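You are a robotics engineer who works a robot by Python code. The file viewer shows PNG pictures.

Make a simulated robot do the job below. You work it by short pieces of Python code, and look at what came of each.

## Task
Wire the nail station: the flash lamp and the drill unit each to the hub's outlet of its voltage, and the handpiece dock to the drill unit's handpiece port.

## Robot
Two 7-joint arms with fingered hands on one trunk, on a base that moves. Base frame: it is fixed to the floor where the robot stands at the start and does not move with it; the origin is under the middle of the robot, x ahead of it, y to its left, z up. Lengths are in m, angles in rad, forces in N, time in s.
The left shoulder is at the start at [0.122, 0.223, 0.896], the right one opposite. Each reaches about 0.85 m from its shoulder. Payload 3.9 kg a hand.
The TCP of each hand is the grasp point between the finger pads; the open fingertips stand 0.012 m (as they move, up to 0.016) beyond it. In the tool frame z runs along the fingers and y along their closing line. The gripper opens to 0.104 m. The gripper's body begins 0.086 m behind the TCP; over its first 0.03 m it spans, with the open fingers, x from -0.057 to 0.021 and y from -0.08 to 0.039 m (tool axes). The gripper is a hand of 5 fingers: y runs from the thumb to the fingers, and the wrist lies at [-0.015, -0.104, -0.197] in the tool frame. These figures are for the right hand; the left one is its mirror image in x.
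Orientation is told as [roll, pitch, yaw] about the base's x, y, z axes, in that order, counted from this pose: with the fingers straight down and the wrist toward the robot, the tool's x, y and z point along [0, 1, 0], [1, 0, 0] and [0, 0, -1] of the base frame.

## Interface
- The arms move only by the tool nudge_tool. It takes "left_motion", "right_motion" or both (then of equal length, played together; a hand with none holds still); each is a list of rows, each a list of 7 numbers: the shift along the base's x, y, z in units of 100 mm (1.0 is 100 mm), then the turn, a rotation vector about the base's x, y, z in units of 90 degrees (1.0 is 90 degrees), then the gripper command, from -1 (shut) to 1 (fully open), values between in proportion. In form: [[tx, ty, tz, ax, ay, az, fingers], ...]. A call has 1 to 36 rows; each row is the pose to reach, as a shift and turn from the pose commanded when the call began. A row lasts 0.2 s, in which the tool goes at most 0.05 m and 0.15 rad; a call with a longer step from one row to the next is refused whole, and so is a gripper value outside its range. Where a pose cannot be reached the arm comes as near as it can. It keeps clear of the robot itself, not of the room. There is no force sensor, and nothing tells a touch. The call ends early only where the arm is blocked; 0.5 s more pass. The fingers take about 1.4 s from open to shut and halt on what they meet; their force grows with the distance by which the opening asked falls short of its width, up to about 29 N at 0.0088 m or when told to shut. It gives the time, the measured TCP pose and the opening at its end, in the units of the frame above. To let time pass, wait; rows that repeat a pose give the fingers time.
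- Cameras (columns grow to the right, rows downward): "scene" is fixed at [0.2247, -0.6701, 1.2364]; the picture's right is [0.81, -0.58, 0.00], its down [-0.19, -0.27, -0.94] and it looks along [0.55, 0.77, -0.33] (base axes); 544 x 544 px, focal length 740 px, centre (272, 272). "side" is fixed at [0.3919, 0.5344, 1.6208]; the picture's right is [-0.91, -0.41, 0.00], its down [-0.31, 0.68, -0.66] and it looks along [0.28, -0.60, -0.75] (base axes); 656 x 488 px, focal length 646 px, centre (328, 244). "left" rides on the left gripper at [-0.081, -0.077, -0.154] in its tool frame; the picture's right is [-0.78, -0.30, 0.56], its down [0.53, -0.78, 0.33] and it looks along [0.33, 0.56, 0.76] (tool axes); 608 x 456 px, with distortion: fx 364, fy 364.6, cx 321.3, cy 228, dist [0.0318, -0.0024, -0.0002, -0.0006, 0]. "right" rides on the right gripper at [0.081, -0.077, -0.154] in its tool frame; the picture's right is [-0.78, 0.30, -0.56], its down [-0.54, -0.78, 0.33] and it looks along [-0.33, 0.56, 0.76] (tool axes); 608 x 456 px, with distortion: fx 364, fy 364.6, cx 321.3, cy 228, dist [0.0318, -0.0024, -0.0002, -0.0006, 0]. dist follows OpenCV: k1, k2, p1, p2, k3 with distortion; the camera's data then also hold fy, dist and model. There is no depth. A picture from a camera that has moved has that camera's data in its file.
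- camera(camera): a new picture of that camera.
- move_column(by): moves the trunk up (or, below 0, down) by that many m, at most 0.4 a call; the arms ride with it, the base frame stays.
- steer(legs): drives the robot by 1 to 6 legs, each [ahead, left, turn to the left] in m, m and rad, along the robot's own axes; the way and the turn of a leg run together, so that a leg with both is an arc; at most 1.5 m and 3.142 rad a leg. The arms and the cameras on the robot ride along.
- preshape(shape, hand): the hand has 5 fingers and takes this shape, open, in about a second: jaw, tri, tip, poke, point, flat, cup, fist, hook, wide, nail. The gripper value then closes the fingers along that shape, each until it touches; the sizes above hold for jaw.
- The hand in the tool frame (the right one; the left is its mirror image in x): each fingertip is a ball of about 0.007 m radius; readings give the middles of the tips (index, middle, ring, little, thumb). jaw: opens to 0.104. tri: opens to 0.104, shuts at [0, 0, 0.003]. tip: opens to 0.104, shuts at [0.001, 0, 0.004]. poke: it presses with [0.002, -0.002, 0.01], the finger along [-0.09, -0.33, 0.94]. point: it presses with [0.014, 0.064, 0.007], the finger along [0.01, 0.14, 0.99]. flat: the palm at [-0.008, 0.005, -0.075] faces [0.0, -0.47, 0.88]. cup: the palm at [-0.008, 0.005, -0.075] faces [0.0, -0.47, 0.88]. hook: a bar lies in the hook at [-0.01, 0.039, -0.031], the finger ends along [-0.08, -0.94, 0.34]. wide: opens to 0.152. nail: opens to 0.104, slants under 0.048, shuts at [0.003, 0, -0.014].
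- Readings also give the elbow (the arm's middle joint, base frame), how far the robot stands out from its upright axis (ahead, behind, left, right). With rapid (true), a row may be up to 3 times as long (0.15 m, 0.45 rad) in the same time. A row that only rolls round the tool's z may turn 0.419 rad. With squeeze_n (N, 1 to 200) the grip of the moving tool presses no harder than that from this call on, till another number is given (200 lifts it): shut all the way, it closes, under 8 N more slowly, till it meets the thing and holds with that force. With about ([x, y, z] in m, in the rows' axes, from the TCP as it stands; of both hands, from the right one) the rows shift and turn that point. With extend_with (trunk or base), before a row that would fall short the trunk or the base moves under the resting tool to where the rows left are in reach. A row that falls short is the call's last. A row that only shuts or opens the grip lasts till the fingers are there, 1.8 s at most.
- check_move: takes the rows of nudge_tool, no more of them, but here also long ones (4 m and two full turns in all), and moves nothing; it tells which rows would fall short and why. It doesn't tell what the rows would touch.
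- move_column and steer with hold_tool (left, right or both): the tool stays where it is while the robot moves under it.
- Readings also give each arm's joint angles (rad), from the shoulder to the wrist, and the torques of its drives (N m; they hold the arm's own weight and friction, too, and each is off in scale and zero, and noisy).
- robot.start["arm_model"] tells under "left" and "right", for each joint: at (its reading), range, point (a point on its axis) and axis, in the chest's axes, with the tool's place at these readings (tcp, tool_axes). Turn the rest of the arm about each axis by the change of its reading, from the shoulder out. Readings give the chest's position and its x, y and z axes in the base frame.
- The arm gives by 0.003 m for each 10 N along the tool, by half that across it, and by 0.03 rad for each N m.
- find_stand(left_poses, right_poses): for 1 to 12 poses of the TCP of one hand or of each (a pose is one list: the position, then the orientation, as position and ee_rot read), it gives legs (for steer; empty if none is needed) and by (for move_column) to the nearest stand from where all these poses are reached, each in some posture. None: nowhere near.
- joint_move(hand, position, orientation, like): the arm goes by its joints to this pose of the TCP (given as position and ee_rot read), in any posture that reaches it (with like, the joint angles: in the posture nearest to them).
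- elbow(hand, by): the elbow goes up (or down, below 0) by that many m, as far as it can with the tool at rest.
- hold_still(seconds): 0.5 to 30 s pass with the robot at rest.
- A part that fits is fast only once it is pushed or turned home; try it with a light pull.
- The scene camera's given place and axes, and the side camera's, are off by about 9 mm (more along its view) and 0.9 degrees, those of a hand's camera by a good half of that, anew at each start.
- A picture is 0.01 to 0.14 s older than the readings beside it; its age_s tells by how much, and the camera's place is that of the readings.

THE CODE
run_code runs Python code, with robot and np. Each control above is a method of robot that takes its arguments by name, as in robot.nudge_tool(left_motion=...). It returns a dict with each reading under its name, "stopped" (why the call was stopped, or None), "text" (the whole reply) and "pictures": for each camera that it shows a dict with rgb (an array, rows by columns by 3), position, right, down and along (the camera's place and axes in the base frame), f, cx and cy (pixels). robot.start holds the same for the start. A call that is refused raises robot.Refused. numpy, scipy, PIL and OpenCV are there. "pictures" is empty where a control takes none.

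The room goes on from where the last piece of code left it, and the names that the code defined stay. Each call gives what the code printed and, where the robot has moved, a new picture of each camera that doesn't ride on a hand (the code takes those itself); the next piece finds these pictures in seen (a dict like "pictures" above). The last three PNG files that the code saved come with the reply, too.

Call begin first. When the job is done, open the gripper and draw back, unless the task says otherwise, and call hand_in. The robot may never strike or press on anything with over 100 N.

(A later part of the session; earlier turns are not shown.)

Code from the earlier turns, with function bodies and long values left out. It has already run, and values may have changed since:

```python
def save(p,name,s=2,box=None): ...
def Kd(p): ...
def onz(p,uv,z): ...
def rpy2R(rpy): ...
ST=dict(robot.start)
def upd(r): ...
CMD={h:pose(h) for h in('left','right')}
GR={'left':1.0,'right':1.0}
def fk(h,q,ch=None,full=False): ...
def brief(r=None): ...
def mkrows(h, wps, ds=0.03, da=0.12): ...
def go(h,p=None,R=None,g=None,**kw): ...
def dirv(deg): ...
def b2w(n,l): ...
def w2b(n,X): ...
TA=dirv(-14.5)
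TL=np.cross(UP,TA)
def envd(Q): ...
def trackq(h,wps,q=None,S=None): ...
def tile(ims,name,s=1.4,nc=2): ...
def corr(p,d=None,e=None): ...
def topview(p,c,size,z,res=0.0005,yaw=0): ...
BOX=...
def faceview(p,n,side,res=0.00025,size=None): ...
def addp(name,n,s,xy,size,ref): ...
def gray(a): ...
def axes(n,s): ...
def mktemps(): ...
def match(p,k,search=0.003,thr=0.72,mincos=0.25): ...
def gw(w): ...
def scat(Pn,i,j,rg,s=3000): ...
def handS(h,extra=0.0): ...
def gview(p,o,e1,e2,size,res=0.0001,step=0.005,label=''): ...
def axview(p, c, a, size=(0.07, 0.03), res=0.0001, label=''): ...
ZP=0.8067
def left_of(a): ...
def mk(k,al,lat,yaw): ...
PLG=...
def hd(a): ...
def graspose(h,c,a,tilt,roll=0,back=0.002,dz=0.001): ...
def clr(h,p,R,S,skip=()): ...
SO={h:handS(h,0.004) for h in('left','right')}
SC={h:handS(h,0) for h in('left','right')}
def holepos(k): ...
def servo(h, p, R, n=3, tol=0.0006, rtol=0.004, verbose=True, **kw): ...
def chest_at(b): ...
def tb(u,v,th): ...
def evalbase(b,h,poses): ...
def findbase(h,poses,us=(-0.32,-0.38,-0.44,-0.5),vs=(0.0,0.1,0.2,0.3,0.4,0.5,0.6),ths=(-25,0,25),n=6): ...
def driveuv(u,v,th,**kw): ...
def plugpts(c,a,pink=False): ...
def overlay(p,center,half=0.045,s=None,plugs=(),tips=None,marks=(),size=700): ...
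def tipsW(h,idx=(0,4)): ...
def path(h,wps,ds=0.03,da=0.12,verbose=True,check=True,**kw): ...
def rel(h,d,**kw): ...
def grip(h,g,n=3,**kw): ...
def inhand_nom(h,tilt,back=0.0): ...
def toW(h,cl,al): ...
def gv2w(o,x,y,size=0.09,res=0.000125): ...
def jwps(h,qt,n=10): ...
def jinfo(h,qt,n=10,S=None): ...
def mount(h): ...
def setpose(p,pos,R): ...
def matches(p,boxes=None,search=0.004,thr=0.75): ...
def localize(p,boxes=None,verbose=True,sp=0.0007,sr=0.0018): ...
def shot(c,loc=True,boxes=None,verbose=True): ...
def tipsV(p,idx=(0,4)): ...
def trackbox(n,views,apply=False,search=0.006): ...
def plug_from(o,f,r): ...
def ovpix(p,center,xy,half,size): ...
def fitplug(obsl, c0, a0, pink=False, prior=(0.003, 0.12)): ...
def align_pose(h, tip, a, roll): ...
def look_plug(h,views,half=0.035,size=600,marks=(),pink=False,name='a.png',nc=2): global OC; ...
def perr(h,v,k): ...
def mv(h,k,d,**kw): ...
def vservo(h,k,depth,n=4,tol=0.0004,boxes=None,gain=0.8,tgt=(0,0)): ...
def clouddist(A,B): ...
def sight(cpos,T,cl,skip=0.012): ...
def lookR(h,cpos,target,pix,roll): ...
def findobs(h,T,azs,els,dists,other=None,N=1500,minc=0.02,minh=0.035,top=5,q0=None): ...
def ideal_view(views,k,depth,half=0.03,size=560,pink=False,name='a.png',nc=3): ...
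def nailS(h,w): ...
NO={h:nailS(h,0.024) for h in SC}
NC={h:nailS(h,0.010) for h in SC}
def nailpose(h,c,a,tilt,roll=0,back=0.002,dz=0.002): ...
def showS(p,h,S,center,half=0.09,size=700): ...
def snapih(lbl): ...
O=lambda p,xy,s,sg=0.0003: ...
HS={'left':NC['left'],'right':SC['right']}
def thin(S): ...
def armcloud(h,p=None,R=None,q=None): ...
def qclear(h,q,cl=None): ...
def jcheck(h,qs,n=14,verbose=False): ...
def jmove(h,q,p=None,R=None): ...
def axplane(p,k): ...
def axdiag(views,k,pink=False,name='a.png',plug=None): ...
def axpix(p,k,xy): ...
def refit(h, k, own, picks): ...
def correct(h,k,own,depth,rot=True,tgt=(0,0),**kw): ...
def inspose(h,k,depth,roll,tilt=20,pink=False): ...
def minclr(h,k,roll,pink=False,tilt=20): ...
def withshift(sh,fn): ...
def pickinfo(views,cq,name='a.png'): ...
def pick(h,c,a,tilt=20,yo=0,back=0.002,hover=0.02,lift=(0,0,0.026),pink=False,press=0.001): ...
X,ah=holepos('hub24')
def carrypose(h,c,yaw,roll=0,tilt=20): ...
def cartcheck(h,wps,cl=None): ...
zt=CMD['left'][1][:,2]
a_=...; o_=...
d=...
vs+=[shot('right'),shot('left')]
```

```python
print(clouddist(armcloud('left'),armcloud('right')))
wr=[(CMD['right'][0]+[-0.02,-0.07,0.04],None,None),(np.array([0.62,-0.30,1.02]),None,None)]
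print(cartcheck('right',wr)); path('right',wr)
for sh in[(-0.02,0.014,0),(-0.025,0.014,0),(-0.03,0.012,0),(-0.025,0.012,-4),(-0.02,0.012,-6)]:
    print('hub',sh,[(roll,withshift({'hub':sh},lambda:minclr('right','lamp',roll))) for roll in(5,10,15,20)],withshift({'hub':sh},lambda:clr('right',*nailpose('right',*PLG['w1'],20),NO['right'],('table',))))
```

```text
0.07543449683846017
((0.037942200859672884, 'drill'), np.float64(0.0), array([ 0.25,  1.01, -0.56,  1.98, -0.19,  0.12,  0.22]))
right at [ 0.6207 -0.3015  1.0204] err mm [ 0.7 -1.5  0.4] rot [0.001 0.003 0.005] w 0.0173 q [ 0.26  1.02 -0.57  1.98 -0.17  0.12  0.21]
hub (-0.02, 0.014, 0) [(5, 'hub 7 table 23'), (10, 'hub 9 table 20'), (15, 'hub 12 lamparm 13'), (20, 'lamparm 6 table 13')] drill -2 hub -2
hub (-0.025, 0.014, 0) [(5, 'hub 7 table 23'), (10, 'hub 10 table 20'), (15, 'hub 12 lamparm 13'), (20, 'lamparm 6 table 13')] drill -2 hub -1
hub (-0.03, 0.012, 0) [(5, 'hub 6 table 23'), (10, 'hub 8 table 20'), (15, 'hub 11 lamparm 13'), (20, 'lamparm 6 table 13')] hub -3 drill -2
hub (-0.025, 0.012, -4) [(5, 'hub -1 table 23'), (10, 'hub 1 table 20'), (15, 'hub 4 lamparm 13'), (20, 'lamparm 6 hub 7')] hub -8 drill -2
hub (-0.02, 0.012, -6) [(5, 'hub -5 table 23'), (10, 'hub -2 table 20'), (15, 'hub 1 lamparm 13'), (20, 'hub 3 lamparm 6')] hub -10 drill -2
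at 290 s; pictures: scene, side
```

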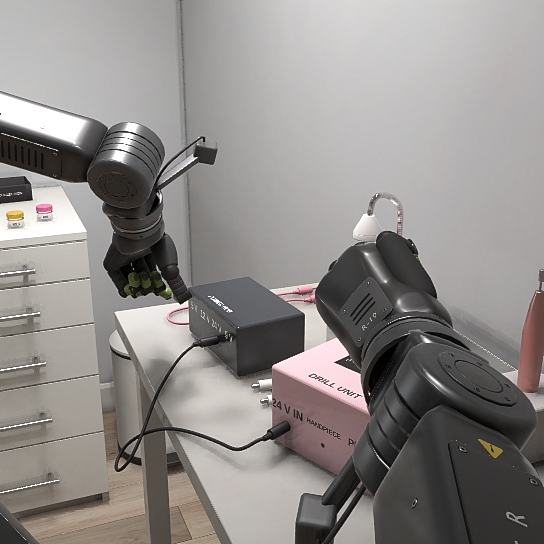

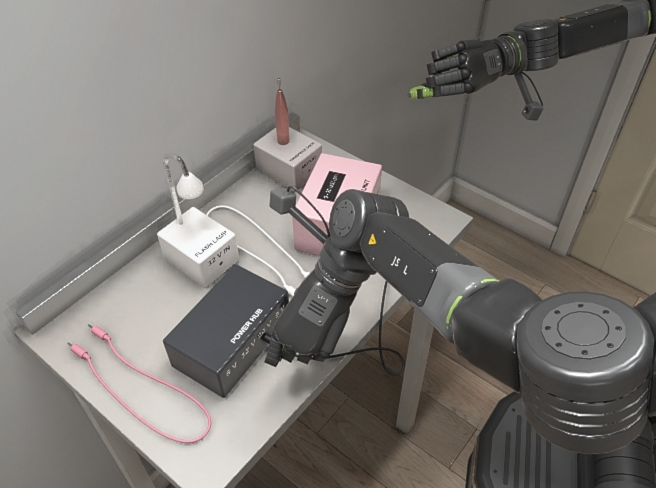

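```python
path('left',[(CMD['left'][0]+[-0.02,0.02,0.08],None,None),((0.58,0.15,1.02),rpy2R([0,0,0.2]),None)])
ph=b2w('hub',[0.049,-0.006,0.052]); Rh=rpy2R([0,0,np.radians(BOX['hub']['yaw'])])
print('left hub'); r1=findbase('left',[(ph,Rh)],us=(-0.31,-0.35),vs=(0.1,0.2,0.3,0.4,0.5,0.6),ths=(-25,0),n=12)
print('right white+lamp'); r2=findbase('right',[graspose('right',*PLG['w1'],3),graspose('right',np.array([0.71,-0.01,ZP]),dirv(80),3),inspose('right','lamp',0.0095,12)],us=(-0.29,-0.31,-0.35),vs=(0.3,0.4,0.5,0.6,0.7),ths=(-40,-25,0),n=8)
```

```text
left at [0.5802 0.1516 1.0196] err mm [ 0.2  1.6 -0.4] rot [-0.004  0.    -0.001] w 0.0259 q [ 1.68  0.94 -1.78  1.76  1.07 -1.03  1.01]
left hub
0.61 (-0.35, 0.4, 0) [ 1.4   0.33 -1.95  1.62  0.66 -1.18  1.76]
0.61 (-0.35, 0.5, -25) [ 1.39  0.55 -1.95  1.77  0.67 -1.39  2.05]
0.61 (-0.35, 0.6, -25) [ 1.38  0.26 -1.9   1.47  0.77 -1.4   2.01]
0.6 (-0.31, 0.4, 0) [ 1.39  0.36 -1.97  1.77  0.61 -1.27  1.86]
0.59 (-0.35, 0.3, 0) [ 1.41  0.61 -1.97  1.75  0.6  -1.07  1.68]
0.58 (-0.35, 0.2, 0) [ 1.43  0.86 -1.99  1.77  0.59 -0.9   1.53]
0.57 (-0.31, 0.3, 0) [ 1.41  0.65 -1.99  1.9   0.53 -1.15  1.76]
0.56 (-0.35, 0.1, 0) [ 1.44  1.05 -2.01  1.69  0.67 -0.7   1.31]
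0.55 (-0.31, 0.2, 0) [ 1.42  0.92 -2.01  1.92  0.51 -0.97  1.61]
0.54 (-0.35, 0.4, -25) [ 1.4   0.85 -2.01  1.98  0.56 -1.33  2.02]
0.53 (-0.31, 0.1, 0) [ 1.44  1.14 -2.03  1.84  0.57 -0.74  1.39]
0.52 (-0.31, 0.6, -25) [ 1.37  0.25 -1.91  1.58  0.75 -1.48  2.1 ]
right white+lamp
0.54 (-0.35, 0.7, 0) [ 1.1   0.64 -1.48  1.18  0.73 -1.31  2.46]
0.48 (-0.35, 0.6, 0) [ 1.03  0.45 -1.33  1.17  0.59 -1.48  2.52]
0.47 (-0.31, 0.7, 0) [ 1.02  0.75 -1.41  1.39  0.66 -1.38  2.53]
0.44 (-0.29, 0.7, 0) [ 0.99  0.79 -1.39  1.48  0.64 -1.41  2.56]
0.43 (-0.35, 0.5, 0) [ 0.99  0.2  -1.25  1.04  0.46 -1.58  2.55]
0.42 (-0.31, 0.6, 0) [ 0.93  0.53 -1.26  1.38  0.52 -1.58  2.57]
0.38 (-0.29, 0.6, 0) [ 0.88  0.56 -1.22  1.48  0.49 -1.63  2.59]
0.38 (-0.29, 0.6, -25) [ 1.05 -0.02 -1.4   0.94  0.5  -1.41  2.35]
at 294 s; pictures: scene, side
```

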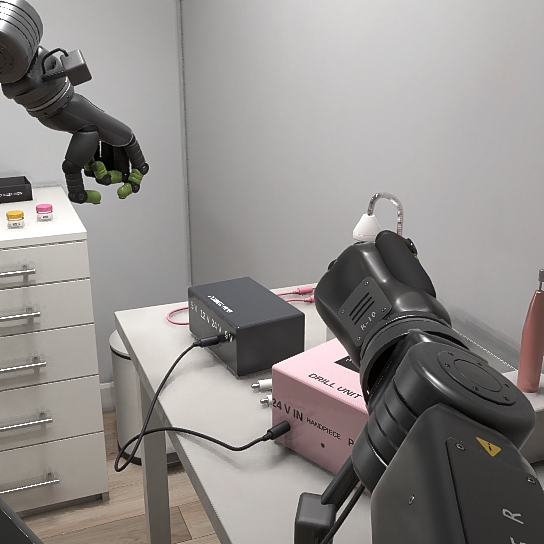

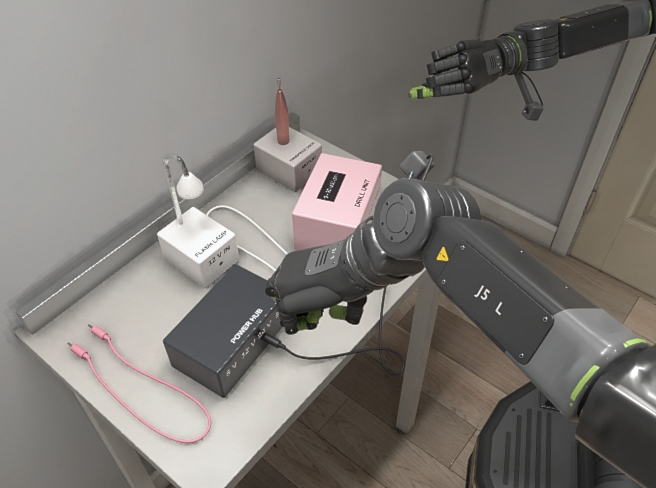

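```python
QH=np.array([2.0,0.8,-1.85,2.15,1.2,-1.3,1.5])
print(fk('right',QH)[0],jcheck('right',[np.array(ST['right_joint angles']),QH]))
if jcheck('right',[np.array(ST['right_joint angles']),QH])[0]>0.05: jmove('right',QH)
go('left',(0.50,0.13,1.08),rpy2R([0,0,0.6]))
driveuv(-0.40,0.25,5); brief()
go('left',CMD['left'][0]+[-0.03,0.1,0],rpy2R([0,0,1.0])); a1=shot('left',loc=False)
tile([a1,topview(a1,(0.3,0.7),(1.5,1.15),0.0,0.0025)],'a.png',1.3)
```

```text
[ 0.5498 -0.2648  1.1032] (0.12357282924553517, 'drill')
jmove None [-0.0003  0.0001 -0.0004] [ 1.95  0.82 -1.78  2.16  1.19 -1.35  1.49]
left at [0.5    0.1302 1.0775] err mm [ 0.   0.2 -2.5] rot [0.003 0.001 0.002] w 0.0259 q [ 1.78  0.99 -1.72  2.09  1.03 -1.51  1.54]
base [0.1615, 0.0504, -0.167] stopped None stands [0.524, 0.325, 0.554, 0.516]
t 302.3 stopped None
  left [0.6604 0.2229 1.0785] [-0.002 -0.001  0.246] w 0.0259 q [ 1.78   0.988 -1.716  2.094  1.035 -1.506  1.541]
  right [ 0.5702 -0.1642  1.1031] [ 0.048  0.012 -0.23 ] w 0.0173 q [ 1.929  0.815 -1.787  2.161  1.166 -1.339  1.496]
left at [0.6298 0.3233 1.0785] err mm [-0.6  0.4  0. ] rot [-0.004  0.004 -0.001] w 0.0259 q [ 1.79  1.08 -1.72  2.08  1.13 -1.9   2.07]
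at 304 s; pictures: scene, side, a.png
```

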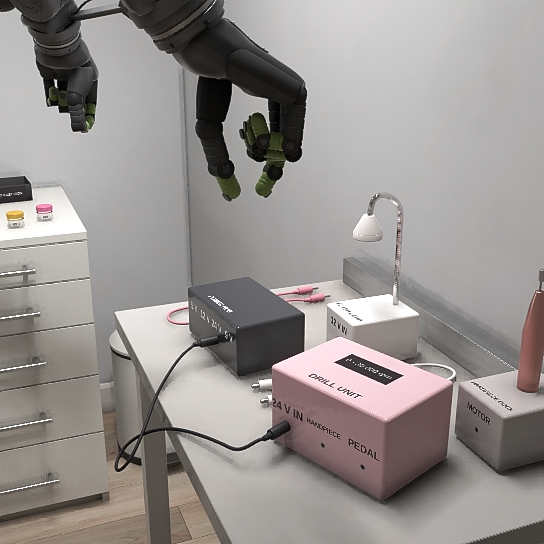

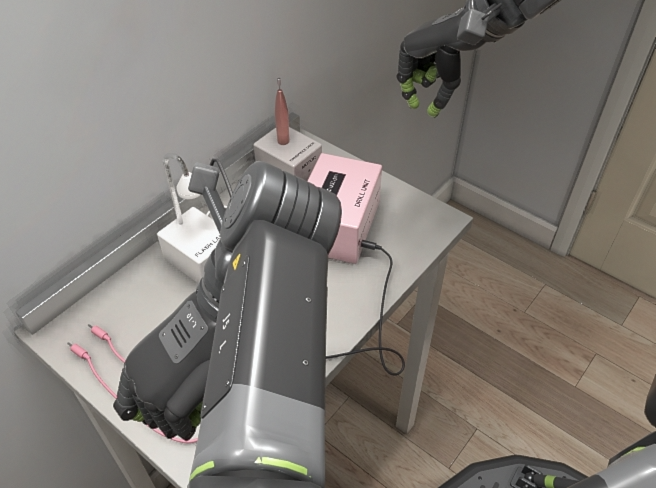

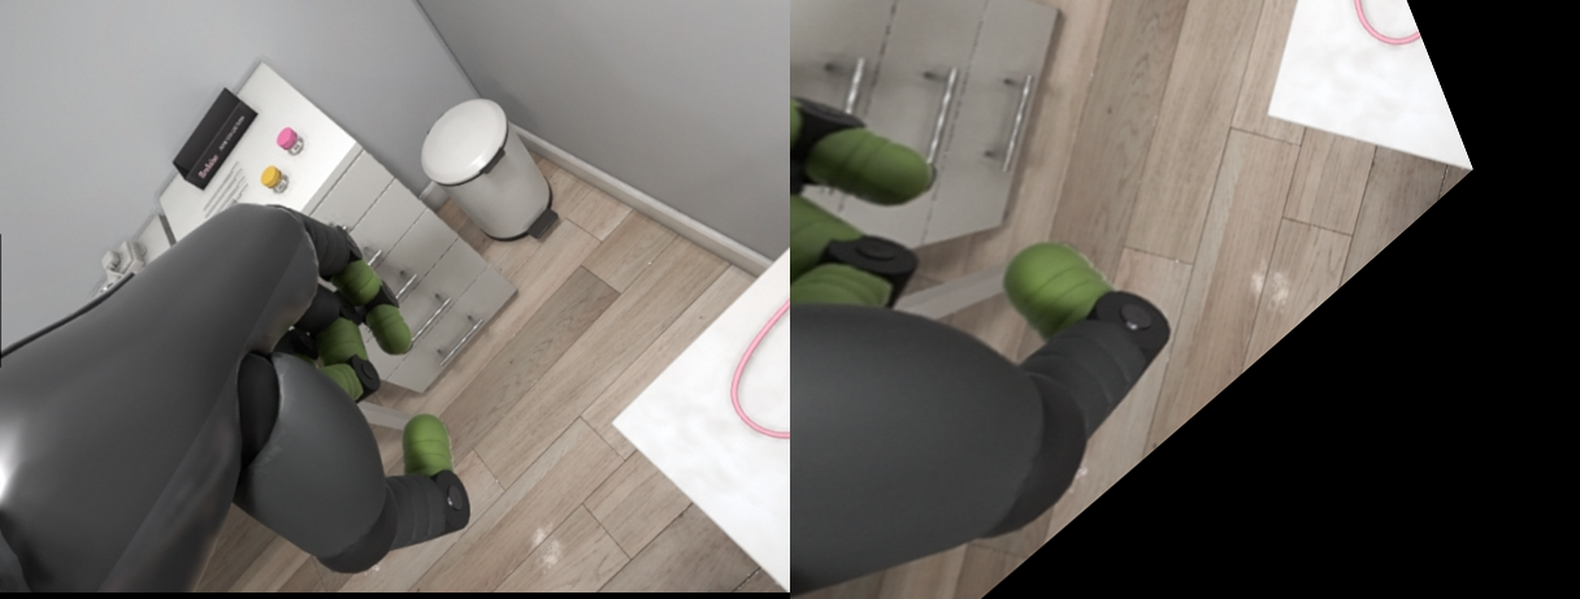

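```python
go('left',(0.62,0.16,1.06),rpy2R([0,0,-0.14]))
r=upd(robot.preshape(shape='wide',hand='left')); GR['left']=1.0; print(ST['left_fingertips'],ST['left_grip_width'])
go('left',(0.58,0.12,1.06))
driveuv(-0.35,0.42,0); brief()
wps=[(ph+[0,0,0.10],Rh,None)]
print(cartcheck('left',wps)); path('left',wps); upd(robot.hold_still(seconds=0.5))
a_=shot('left'); s_=shot('scene'); print(a_['tool'][0]-CMD['left'][0]); save(a_,'a.png',1.5)
print([np.round(w2b('hub',t-[0,0,0.10])*1000) for t in tipsW('left',range(5))])
```

```text
left at [0.6195 0.1598 1.0608] err mm [-0.5 -0.2  0.8] rot [ 0.002 -0.003 -0.001] w 0.0259 q [ 1.76  0.95 -1.72  2.22  1.01 -1.34  1.38]
[[-0.0045, 0.0814, -0.0129], [0.0108, 0.081, -0.0125], [0.0282, 0.0787, -0.0137], [0.0482, 0.0701, -0.0288], [0.001, -0.0817, -0.0135]] 0.15
left at [0.5795 0.1211 1.0599] err mm [-0.5  1.1 -0.1] rot [-0.002 -0.004  0.001] w 0.1518 q [ 1.75  0.83 -1.7   2.31  1.   -1.47  1.56]
base [0.2506, 0.2028, -0.255] stopped None stands [0.497, 0.329, 0.517, 0.517]
t 310.8 stopped None
  left [0.6749 0.2381 1.0598] [ 0.    -0.003 -0.23 ] w 0.1518 q [ 1.747  0.827 -1.698  2.311  1.002 -1.464  1.56 ]
  right [ 0.6415 -0.0453  1.1039] [ 0.049  0.011 -0.316] w 0.0173 q [ 1.937  0.815 -1.78   2.161  1.178 -1.344  1.491]
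((0.030369246012245502, 'other'), np.float64(0.0), array([ 1.52,  0.34, -1.79,  1.73,  0.82, -1.36,  1.66]))
left at [0.7442 0.0984 0.9558] err mm [ 2.3 -0.5  2.8] rot [0.002 0.001 0.001] w 0.1518 q [ 1.5   0.34 -1.77  1.73  0.81 -1.37  1.66]
left loc [-0.6  0.6  0.8 -0.8 -0.3  1.3] {'hP': 0.05, 'hH': 0.1, 'l12': 0.01, 'lIN': 0.02, 'lF': 0.04, 'lL': 0.04, 'lamp': 0.05}
[0.0024 0.0007 0.0013]
[array([134., -12.,  68.]), array([135.,   5.,  68.]), array([135.,  22.,  71.]), array([130.,  41.,  93.]), array([-33.,  -6.,  69.])]
at 314 s; pictures: scene, side, a.png
```

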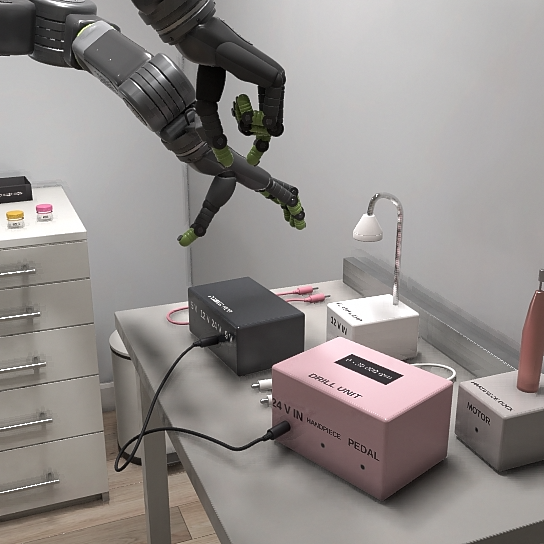

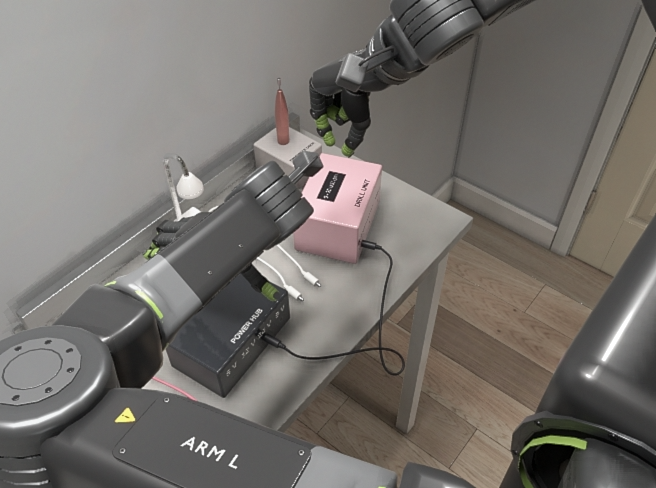

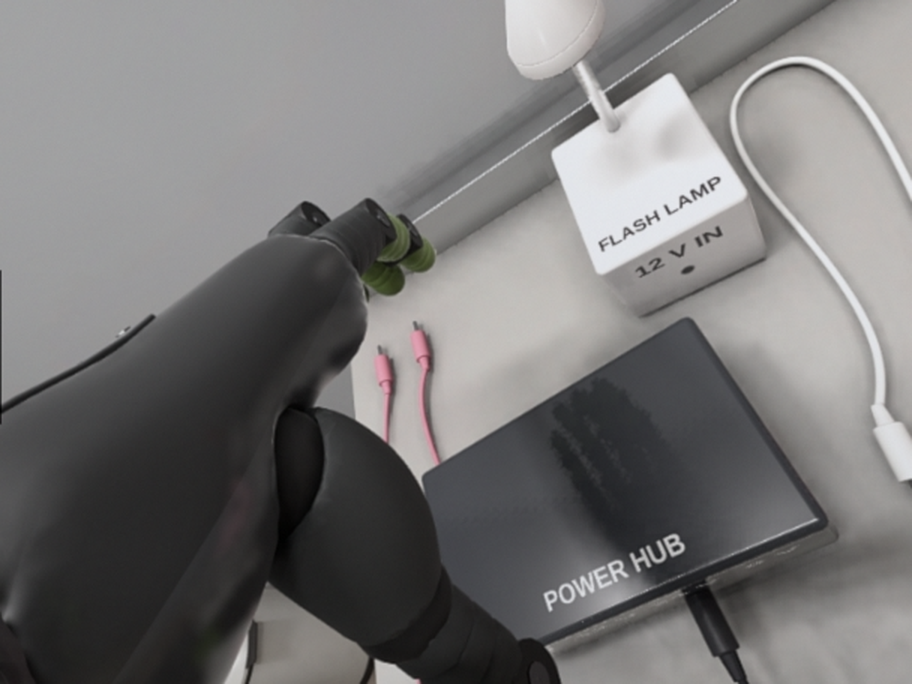

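```python
go('right',CMD['right'][0]+[-0.03,-0.13,0.0])
grip('left',2*0.120/0.152-1,n=3); print(ST['left_fingertips'],ST['left_grip_width'])
tz=np.array(ST['left_fingertips'])[[0,1,4],2].mean(); print(tz)
ph=b2w('hub',[0.049,-0.004,0.055])+[-0.002,0,tz]
go('left',ph,Rh,ds=0.015); print([np.round(w2b('hub',t)*1000) for t in tipsW('left',range(5))])
grip('left',-1,squeeze_n=25); upd(robot.hold_still(seconds=0.5)); print([np.round(w2b('hub',t)*1000) for t in tipsW('left',range(5))])
s_=shot('scene'); trackbox('hub',[s_],apply=True); a_=shot('left'); save(a_,'a.png',1.5)
```

```text
right at [ 0.6112 -0.1778  1.1025] err mm [-0.3 -2.5 -1.4] rot [0. 0. 0.] w 0.0173 q [ 1.92  1.21 -1.77  2.14  1.22 -1.24  1.08]
left at [0.7442 0.0983 0.9555] err mm [ 2.3 -0.6  2.5] rot [0.002 0.001 0.001] w 0.1204 q [ 1.5   0.34 -1.77  1.73  0.81 -1.37  1.66]
[[-0.0056, 0.0662, -0.0011], [0.0115, 0.0664, -0.0004], [0.0266, 0.067, -0.0053], [0.0428, 0.0649, -0.0253], [-0.0006, -0.0661, -0.0021]] 0.1204
-0.0012
left at [0.7423 0.1005 0.8544] err mm [ 2.1 -0.4 -0.4] rot [0.002 0.001 0.001] w 0.1215 q [ 1.35  0.3  -1.87  1.61  0.64 -1.25  1.73]
[array([116., -10.,  56.]), array([116.,   7.,  54.]), array([116.,  22.,  59.]), array([114.,  38.,  79.]), array([-18.,  -4.,  56.])]
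left at [0.7432 0.1014 0.8583] err mm [3.  0.5 3.5] rot [ 0.003 -0.001 -0.002] w 0.1062 q [ 1.35  0.3  -1.87  1.61  0.64 -1.25  1.73]
[array([113., -10.,  58.]), array([109.,   7.,  53.]), array([109.,  24.,  57.]), array([108.,  40.,  77.]), array([-11.,  -3.,  57.])]
hub too few patches
left loc [-0.3  0.5  0.  -0.4  0.4  0.3] {'h9': 0.06, 'hH': 0.08, 'l12': 0.04, 'lIN': 0.03, 'lF': 0.04, 'lL': 0.02, 'lamp': 0.03}
at 322 s; pictures: scene, side, a.png
```

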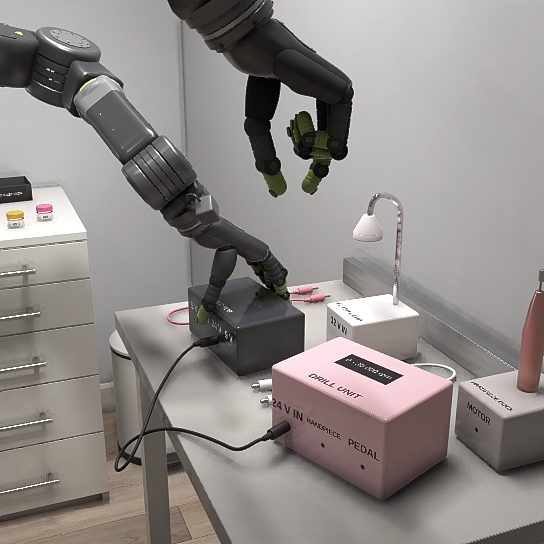

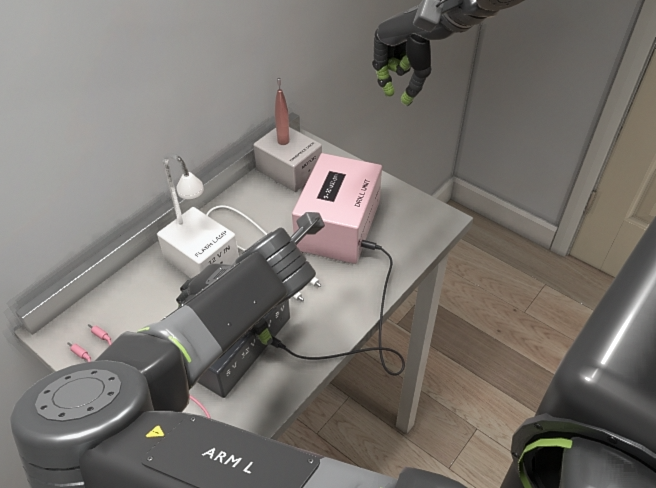

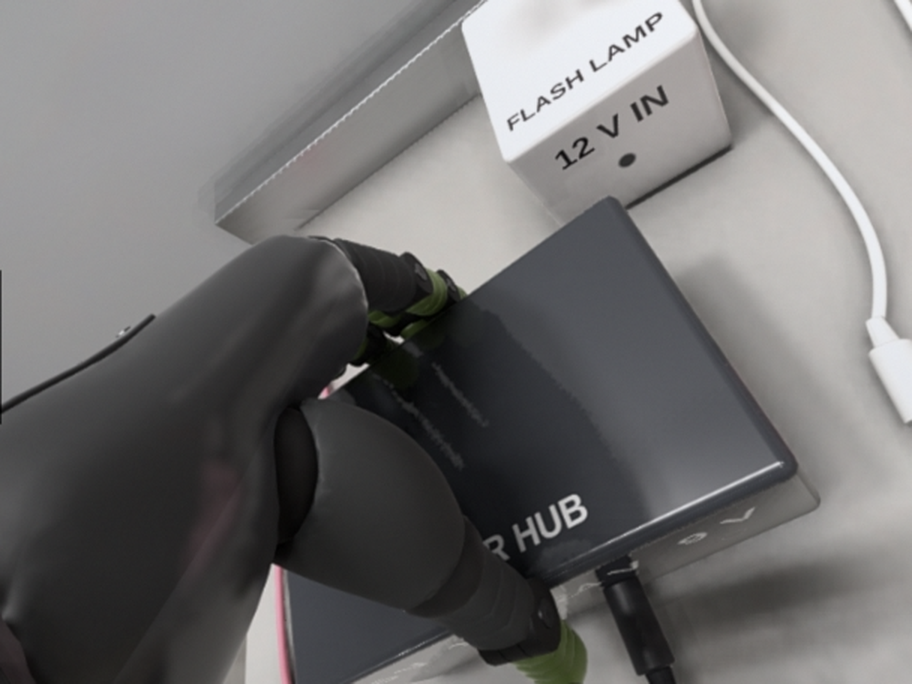

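```python
rel('left',[0.001,0,0.003])
d=-0.020*TA+0.014*TL
rel('left',d*0.5,ds=0.002); upd(robot.hold_still(seconds=0.5))
def guess(n,d,dy=0): BOX[n]['c']=list(np.array(BOX[n]['c'])+np.array(d)[:2]); BOX[n]['yaw']+=dy
a_=shot('left',boxes=['lamp']); s_=shot('scene'); guess('hub',d*0.4); trackbox('hub',[a_,s_],apply=True,search=0.007); save(a_,'a.png',1.5); print(ST['left_joint torques'])
```

```text
left at [0.7442 0.1011 0.8581] err mm [3.  0.2 0.3] rot [0.001 0.001 0.   ] w 0.0982 q [ 1.35  0.3  -1.87  1.61  0.64 -1.25  1.73]
left at [0.7376 0.1078 0.8608] err mm [ 4.4 -2.4  3. ] rot [-0.002 -0.005  0.   ] w 0.1004 q [ 1.36  0.32 -1.88  1.66  0.62 -1.26  1.76]
left loc [-0.3  0.4 -0.1 -0.5 -0.4  0.1] {'l12': 0.05, 'lIN': 0.02, 'lF': 0.03, 'lamp': 0.02}
hub too few patches
[14.38, 1.65, 3.67, 2.25, 0.51, -1.08, -0.26]
at 325 s; pictures: scene, side, a.png
```

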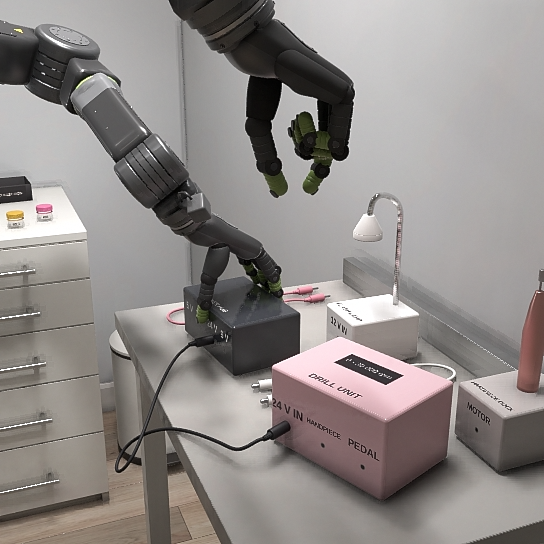

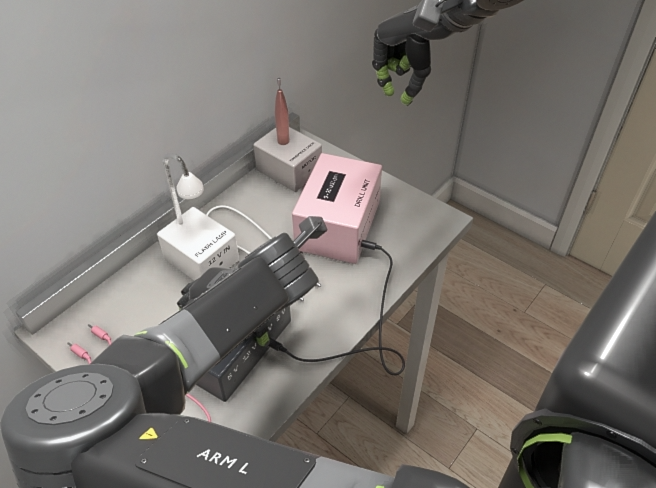

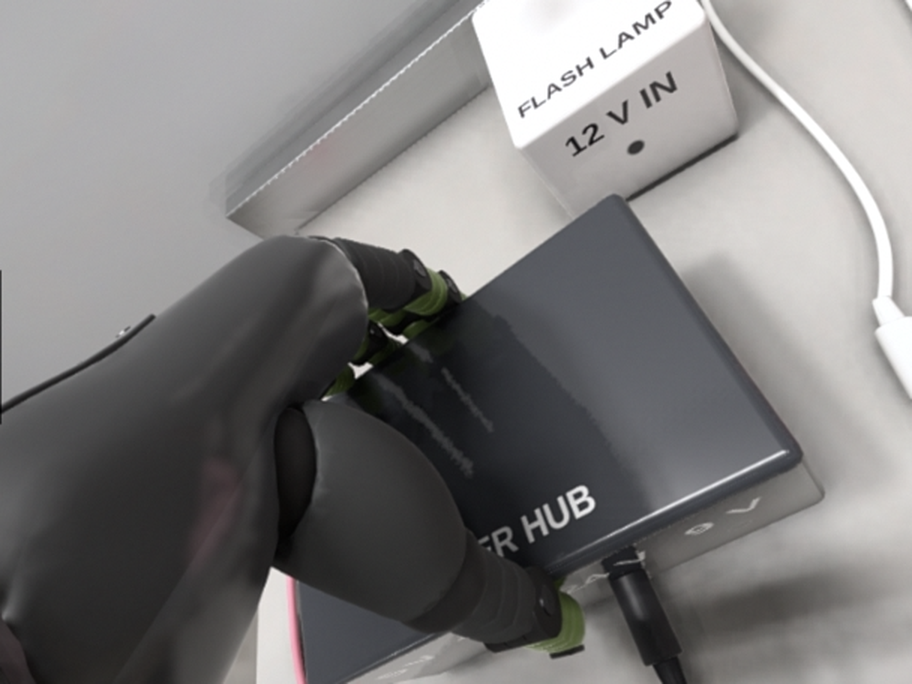

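```python
print(onz(a_,(617/1.5,194/1.5),0.871),onz(a_,(803/1.5,458/1.5),0.871))
rel('left',d*0.5+[-0.003,0.0015,0],ds=0.002); upd(robot.hold_still(seconds=0.5))
rel('left',[0.003,-0.0015,0]); grip('left',2*0.130/0.152-1,n=3); rel('left',[0,0,0.10],ds=0.02); upd(robot.hold_still(seconds=0.5))
guess('hub',d*0.55)
a_=shot('left',boxes=['lamp']); s_=shot('scene'); trackbox('hub',[a_,s_],apply=True,search=0.008); trackbox('hub',[a_,s_],apply=True,search=0.003); save(a_,'a.png',1.5)
for roll in(5,10,15): print(roll,minclr('right','lamp',roll))
```

```text
[0.7754 0.0223 0.871 ] [0.6805 0.0353 0.871 ]
left at [0.7279 0.1186 0.8619] err mm [ 5.6 -2.4  4.1] rot [-0.003 -0.004 -0.003] w 0.1013 q [ 1.35  0.36 -1.88  1.72  0.6  -1.28  1.78]
left at [0.7269 0.1165 0.8615] err mm [ 1.6 -3.   3.7] rot [-0.002 -0.004 -0.001] w 0.1012 q [ 1.35  0.36 -1.88  1.71  0.61 -1.28  1.78]
left at [0.7271 0.1189 0.8588] err mm [ 1.8 -0.6  1. ] rot [ 0.002  0.001 -0.001] w 0.1306 q [ 1.35  0.35 -1.88  1.7   0.61 -1.28  1.77]
left at [0.7263 0.12   0.9601] err mm [1.  0.5 2.3] rot [ 0.002  0.001 -0.001] w 0.1305 q [ 1.53  0.4  -1.78  1.85  0.81 -1.41  1.7 ]
left loc [-0.7  0.6  0.4 -1.2 -1.1 -0.5] {'l12': 0.03, 'lIN': 0.02, 'lF': 0.06, 'lL': 0.05, 'lamp': 0.09}
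hub moved by mm,mm,deg [ 1.05 -2.64  0.1 ] n [2, 5] rms px 0.09 from start [-13.9  15. ] 0.2
hub moved by mm,mm,deg [-0.   -0.    0.01] n [2, 5] rms px 0.09 from start [-13.9  15. ] 0.2
5 hub 4 table 23
10 hub 6 table 20
15 hub 9 lamparm 13
at 331 s; pictures: scene, side, a.png
```

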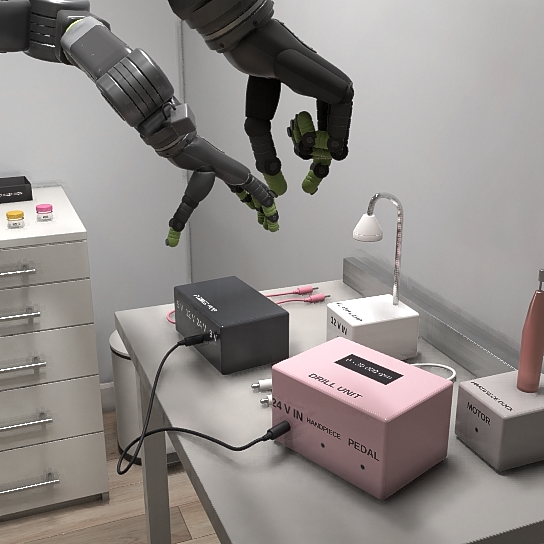

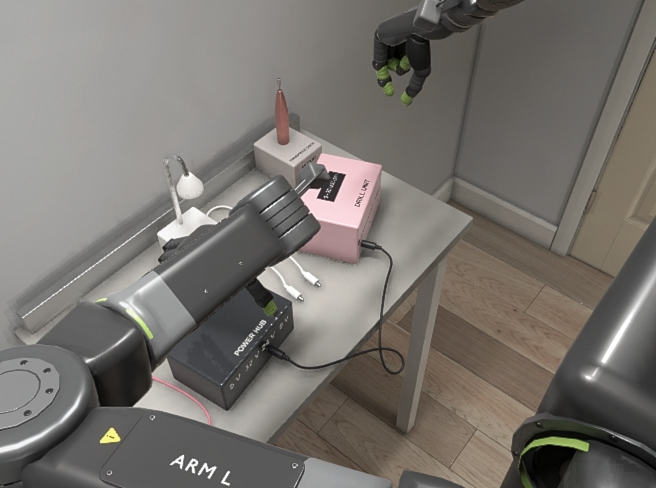

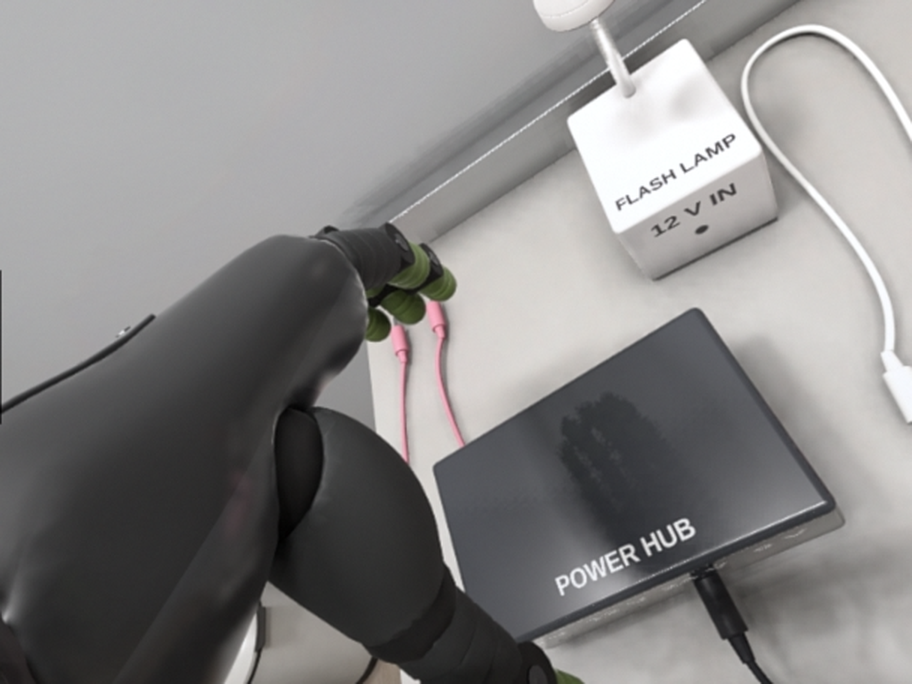

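```python
go('left',(0.66,0.36,1.04),rpy2R([0,0,-0.25]))
r=upd(robot.preshape(shape='tip',hand='left')); GR['left']=1.0; grip('left',gw(0.014)); HS['left']=SC['left']
def cl1(h,p,R,S,skip=('table',)):
    Q=p+S[:,:3]@R.T; return min(float((v-S[:,3]).min()) for k,v in envd(Q).items() if k not in skip)
St=thin(NO['right'])
for hdg in(160,130,100,70,40,10,-15):
    best=sorted([(cl1('right',*nailpose('right',np.array([x,y,ZP]),dirv(hdg),20),St),x,y) for x in np.arange(0.62,0.79,0.02) for y in np.arange(-0.06,0.03,0.01)])[::-1]
    print(hdg,[(round(c*1000),round(x,2),round(y,2)) for c,x,y in best[:7]])
for k in('w1','w2'):
    print(k,[(t,r,clr('right',*graspose('right',*PLG[k],t,r),SO['right'],('table',))) for t,r in[(0,0),(5,0),(10,0),(0,-3)]])
```

```text
left at [0.6608 0.3615 1.0412] err mm [0.8 1.5 1.2] rot [ 0.002 -0.005  0.006] w 0.1305 q [ 1.73  1.33 -1.75  2.48  0.95 -1.29  1.27]
left at [0.6609 0.3612 1.0411] err mm [0.9 1.2 1.1] rot [ 0.002 -0.005  0.006] w 0.0125 q [ 1.73  1.33 -1.75  2.48  0.95 -1.29  1.27]
160 [(8, np.float64(0.62), np.float64(0.01)), (7, np.float64(0.62), np.float64(0.0)), (1, np.float64(0.64), np.float64(-0.01)), (1, np.float64(0.62), np.float64(-0.01)), (1, np.float64(0.62), np.float64(0.02)), (0, np.float64(0.72), np.float64(-0.02)), (-1, np.float64(0.66), np.float64(-0.01))]
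130 [(8, np.float64(0.62), np.float64(0.0)), (4, np.float64(0.64), np.float64(0.0)), (2, np.float64(0.66), np.float64(0.0)), (1, np.float64(0.62), np.float64(0.01)), (0, np.float64(0.62), np.float64(-0.01)), (-1, np.float64(0.68), np.float64(0.0)), (-2, np.float64(0.62), np.float64(0.02))]
100 [(24, np.float64(0.62), np.float64(0.0)), (22, np.float64(0.62), np.float64(0.01)), (20, np.float64(0.64), np.float64(0.0)), (20, np.float64(0.64), np.float64(0.01)), (17, np.float64(0.66), np.float64(0.0)), (17, np.float64(0.66), np.float64(0.01)), (14, np.float64(0.62), np.float64(-0.01))]
70 [(40, np.float64(0.62), np.float64(0.01)), (36, np.float64(0.64), np.float64(0.01)), (34, np.float64(0.62), np.float64(0.02)), (33, np.float64(0.66), np.float64(0.01)), (31, np.float64(0.62), np.float64(0.0)), (29, np.float64(0.64), np.float64(0.02)), (26, np.float64(0.64), np.float64(0.0))]
40 [(57, np.float64(0.62), np.float64(0.01)), (54, np.float64(0.62), np.float64(0.0)), (50, np.float64(0.62), np.float64(0.02)), (46, np.float64(0.64), np.float64(0.0)), (44, np.float64(0.62), np.float64(-0.01)), (41, np.float64(0.64), np.float64(0.01)), (37, np.float64(0.64), np.float64(0.02))]
10 [(49, np.float64(0.62), np.float64(0.01)), (49, np.float64(0.62), np.float64(0.0)), (47, np.float64(0.62), np.float64(0.02)), (39, np.float64(0.62), np.float64(-0.01)), (31, np.float64(0.64), np.float64(-0.01)), (29, np.float64(0.64), np.float64(0.01)), (29, np.float64(0.62), np.float64(-0.02))]
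-15 [(35, np.float64(0.62), np.float64(-0.02)), (33, np.float64(0.62), np.float64(-0.03)), (32, np.float64(0.62), np.float64(0.02)), (31, np.float64(0.62), np.float64(-0.01)), (30, np.float64(0.62), np.float64(0.01)), (30, np.float64(0.62), np.float64(0.0)), (27, np.float64(0.62), np.float64(-0.04))]
w1 [(0, 0, 'hub 11 drill 27'), (5, 0, 'hub 11 drill 22'), (10, 0, 'hub 12 drill 17'), (0, -3, 'hub 13 drill 21')]
w2 [(0, 0, 'drill 8 hub 48'), (5, 0, 'drill 5 hub 49'), (10, 0, 'drill 1 hub 50'), (0, -3, 'drill 5 hub 50')]
at 338 s; pictures: scene, side
```

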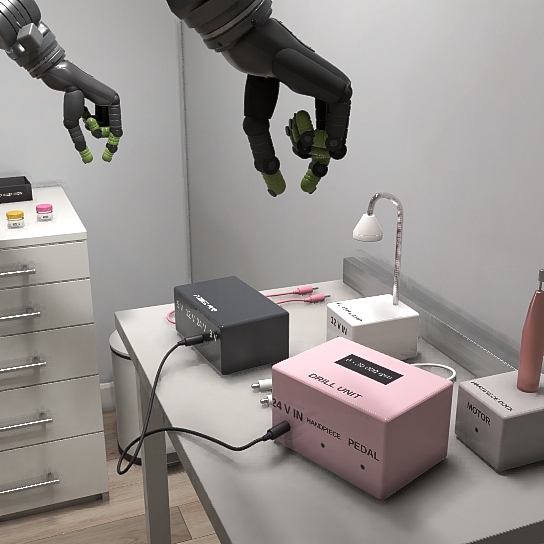

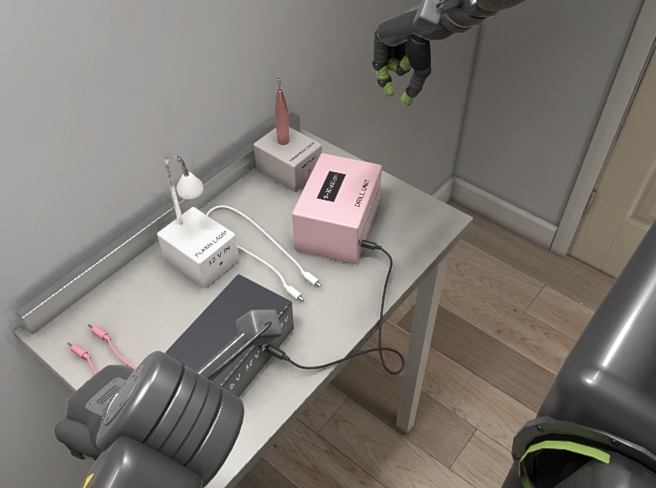

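```python
def plugcloud(k):
    X,ah=holepos(k); return np.array([X-s*ah for s in np.arange(0.003,0.034,0.003)]),np.array([0.006 if s<0.025 else 0.004 for s in np.arange(0.003,0.034,0.003)])
def handcloud(h,p,R,S): return p+S[:,:3]@R.T,S[:,3]
for h in('right','left'):
    for roll in(-10,-15,-20,-25):
        print(h,roll,[round(1000*clouddist(handcloud(h,*inspose(h,'hub12',d,roll),S),plugcloud('hub24')),1) for d,S in((-0.004,NC[h]),(0.0095,NC[h]),(0.0095,nailS(h,0.018)))],minclr(h,'hub12',roll))
r2=findbase('right',[nailpose('right',np.array([0.63,0.01,ZP]),dirv(70),20),inspose('right','hub12',-0.02,-15),inspose('right','hub12',0.0095,-15)],us=(-0.35,-0.4,-0.45),vs=(0.6,0.7,0.8,0.9),ths=(-40,-25,-10),n=8)
```

```text
right -10 [0.0, -1.0, -2.4] table 18 lamp 178
right -15 [2.5, 1.6, 0.7] table 14 lamp 178
right -20 [5.1, 4.3, 3.8] table 11 lamp 179
right -25 [7.7, 7.1, 6.8] table 7 lamp 179
left -10 [-1.9, -3.6, -4.0] table 20 lamparm 165
left -15 [0.8, -0.6, -0.7] table 16 lamparm 172
left -20 [3.6, 2.4, 2.5] table 13 lamp 177
left -25 [6.4, 5.4, 5.7] table 10 lamp 178
0.29 (-0.4, 0.8, -10) [ 0.23 -0.11 -0.16  1.53  2.2   1.32 -1.59]
0.28 (-0.45, 0.7, -25) [ 0.97 -0.12 -1.54  0.91  0.09 -1.59  2.33]
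0.24 (-0.35, 0.7, -40) [ 0.78 -0.13 -1.51  1.24 -0.16 -1.7   2.2 ]
0.23 (-0.4, 0.7, -25) [ 0.47 -0.17 -0.81  1.21  2.4   1.56 -1.27]
0.15 (-0.35, 0.8, -40) [ 0.61 -0.02 -1.09  1.27  2.71  1.48 -1.25]
0.14 (-0.35, 0.8, -25) [ 0.18 -0.26 -0.27  1.5   2.13  1.2  -1.67]
0.13 (-0.4, 0.7, -40) [ 0.89 -0.27 -1.57  0.94 -0.03 -1.56  2.24]
0.12 (-0.4, 0.6, -25) [ 0.79 -0.25 -1.44  1.02 -0.15 -1.81  2.32]
at 338 s; pictures: none, as the robot has not moved
```

```python
c,a=PLG['w1']; pg,Rg=graspose('right',c,a,4,-2,back=0.0,dz=0.002)
wps=[((0.64,-0.08,1.02),rpy2R([0,0,0.5]),gw(0.024)),(pg+[0,0,0.11],Rg,None),(pg+[0,0,0.04],Rg,None)]
print(cartcheck('right',wps))
cq2=np.array([0.628,0.012,ZP]); p2,R2=graspose('right',cq2,dirv(45),4,-2,back=0,dz=0.002)
print(trackq('right',wps+[(pg,Rg,None),(pg+[-0.02,0,0.012],Rg,None),(p2,R2,None)],S=SO['right']))
path('right',wps); upd(robot.hold_still(seconds=0.5))
a_=shot('right'); cq=np.array([0.69,-0.025,ZP]); tile([overlay(a_,c,plugs=[PLG['w1'],PLG['w2']],tips=tipsV(a_),half=0.05),a_],'a.png',1)
```

```text
((0.01641137491559102, 'hub'), np.float64(0.0), array([ 1.27,  0.57, -1.7 ,  1.25,  2.09, -0.84, -1.1 ]))
(array([ 0.8173,  0.4606, -1.4842,  1.8532,  0.1893, -1.6858,  1.9201]), np.float64(0.00015834792042616067), (-0.0016510544257886104, 'table'), np.float64(0.3213261971052459))
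right at [ 0.6997 -0.0125  0.8513] err mm [ 0.3 -0.8 -0.4] rot [-0.003  0.006 -0.003] w 0.0261 q [ 1.26  0.58 -1.68  1.27  2.06 -0.85 -1.08]
right loc [ 0.4 -0.8 -0.2  0.1  0.1 -1.2] {'h5': 0.1, 'h12': 0.05, 'hP': 0.09, 'hH': 0.08}
at 342 s; pictures: scene, side, a.png
```

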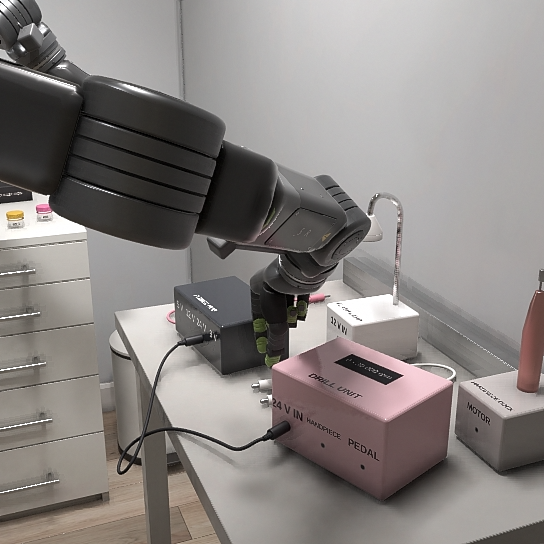

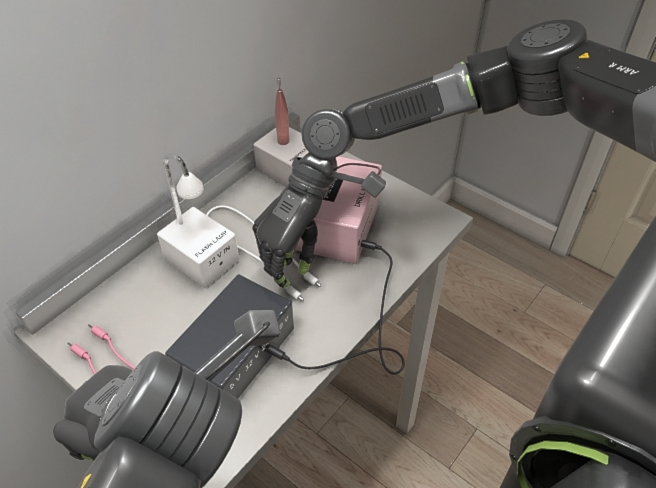

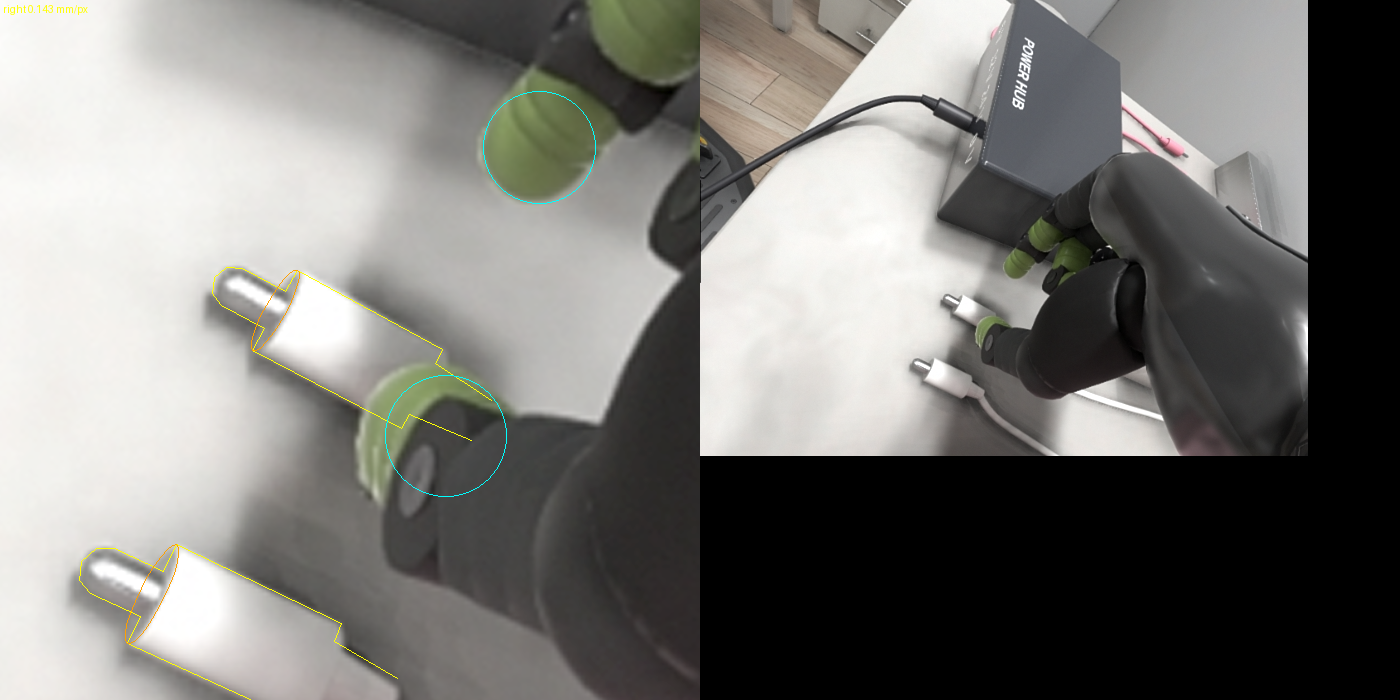

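```python
go('right',pg+[0,0,-0.001],Rg,ds=0.006); print(tipsW('right'))
grip('right',-1,squeeze_n=6); print(tipsW('right'))
cq2=np.array([0.628,0.022,ZP]); p2,R2=graspose('right',cq2,dirv(85),4,-2,back=0,dz=0.002)
pm,Rm=graspose('right',np.array([0.655,0.003,ZP+0.006]),dirv(150),4,-2,back=0,dz=0.002)
wps=[(pg+[-0.003,0.001,0.005],Rg,None),(pm,Rm,None),(p2+[0,0,0.005],R2,None),(p2,R2,None)]
print(trackq('right',wps,S=SC['right']), [clr('right',p,R,SO['right'],('table',)) for p,R,g in mkrows('right',wps,0.02,0.3)])
path('right',wps,ds=0.008,da=0.13)
grip('right',gw(0.024)); rel('right',[-0.005,0,0.07],ds=0.015); upd(robot.hold_still(seconds=0.5))
a_=shot('right'); s_=shot('scene'); cq=cq2; pickinfo([a_,s_],cq); save(a_,'b.png',1.5)
```

```text
right at [ 0.7001 -0.0128  0.8115] err mm [ 0.7 -1.1  0.8] rot [-0.003  0.006 -0.003] w 0.0265 q [ 1.19  0.53 -1.68  1.17  2.08 -0.82 -1.17]
[[ 0.7055  0.0041  0.8083]
 [ 0.6928 -0.031   0.8087]]
right at [ 0.6989 -0.0144  0.8128] err mm [-0.5 -2.7  2.1] rot [-0.005  0.006 -0.003] w 0.0066 q [ 1.19  0.54 -1.68  1.18  2.08 -0.82 -1.16]
[[ 0.7016 -0.0055  0.8092]
 [ 0.6937 -0.0273  0.8088]]
(array([ 0.8919,  0.6704, -1.5678,  1.9436,  0.2448, -1.1223,  1.4082]), np.float64(0.00010394662831541055), (-0.001511456438978652, 'table'), np.float64(0.5696910954652634)) ['hub 11 drill 26', 'hub 9 drill 30', 'hub 7 drill 34', 'hub 6 drill 39', 'hub 7 drill 46', 'hub 9 drill 55', 'hub 14 drill 61', 'hub 19 drill 64', 'hub 19 drill 64']
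right at [0.6282 0.0195 0.812 ] err mm [ 0.3 -2.3  0.3] rot [0.    0.002 0.001] w 0.0074 q [ 0.85  0.68 -1.52  1.95  0.24 -1.13  1.37]
right at [0.628  0.0195 0.812 ] err mm [ 0.1 -2.3  0.3] rot [0.001 0.005 0.001] w 0.0263 q [ 0.85  0.68 -1.52  1.95  0.24 -1.13  1.37]
right at [0.6246 0.021  0.88  ] err mm [ 1.7 -0.8 -1.7] rot [-0.002  0.005  0.003] w 0.0241 q [ 0.96  0.72 -1.48  2.11  0.38 -1.27  1.35]
right loc [ 1.2  0.3 -1.3 -1.5 -1.   0.9] {'h5': 0.1, 'h12': 0.09, 'h24': 0.13, 'h9': 0.04, 'hP': 0.02, 'hH': 0.1, 'l12': 0.06, 'lIN': 0.02, 'lF': 0.07, 'lL': 0.03, 'hub5': 0.09, 'hub12': 0.06, 'hub9': 0.15, 'lamp': 0.01}
at 355 s; pictures: scene, side, a.png, b.png
```

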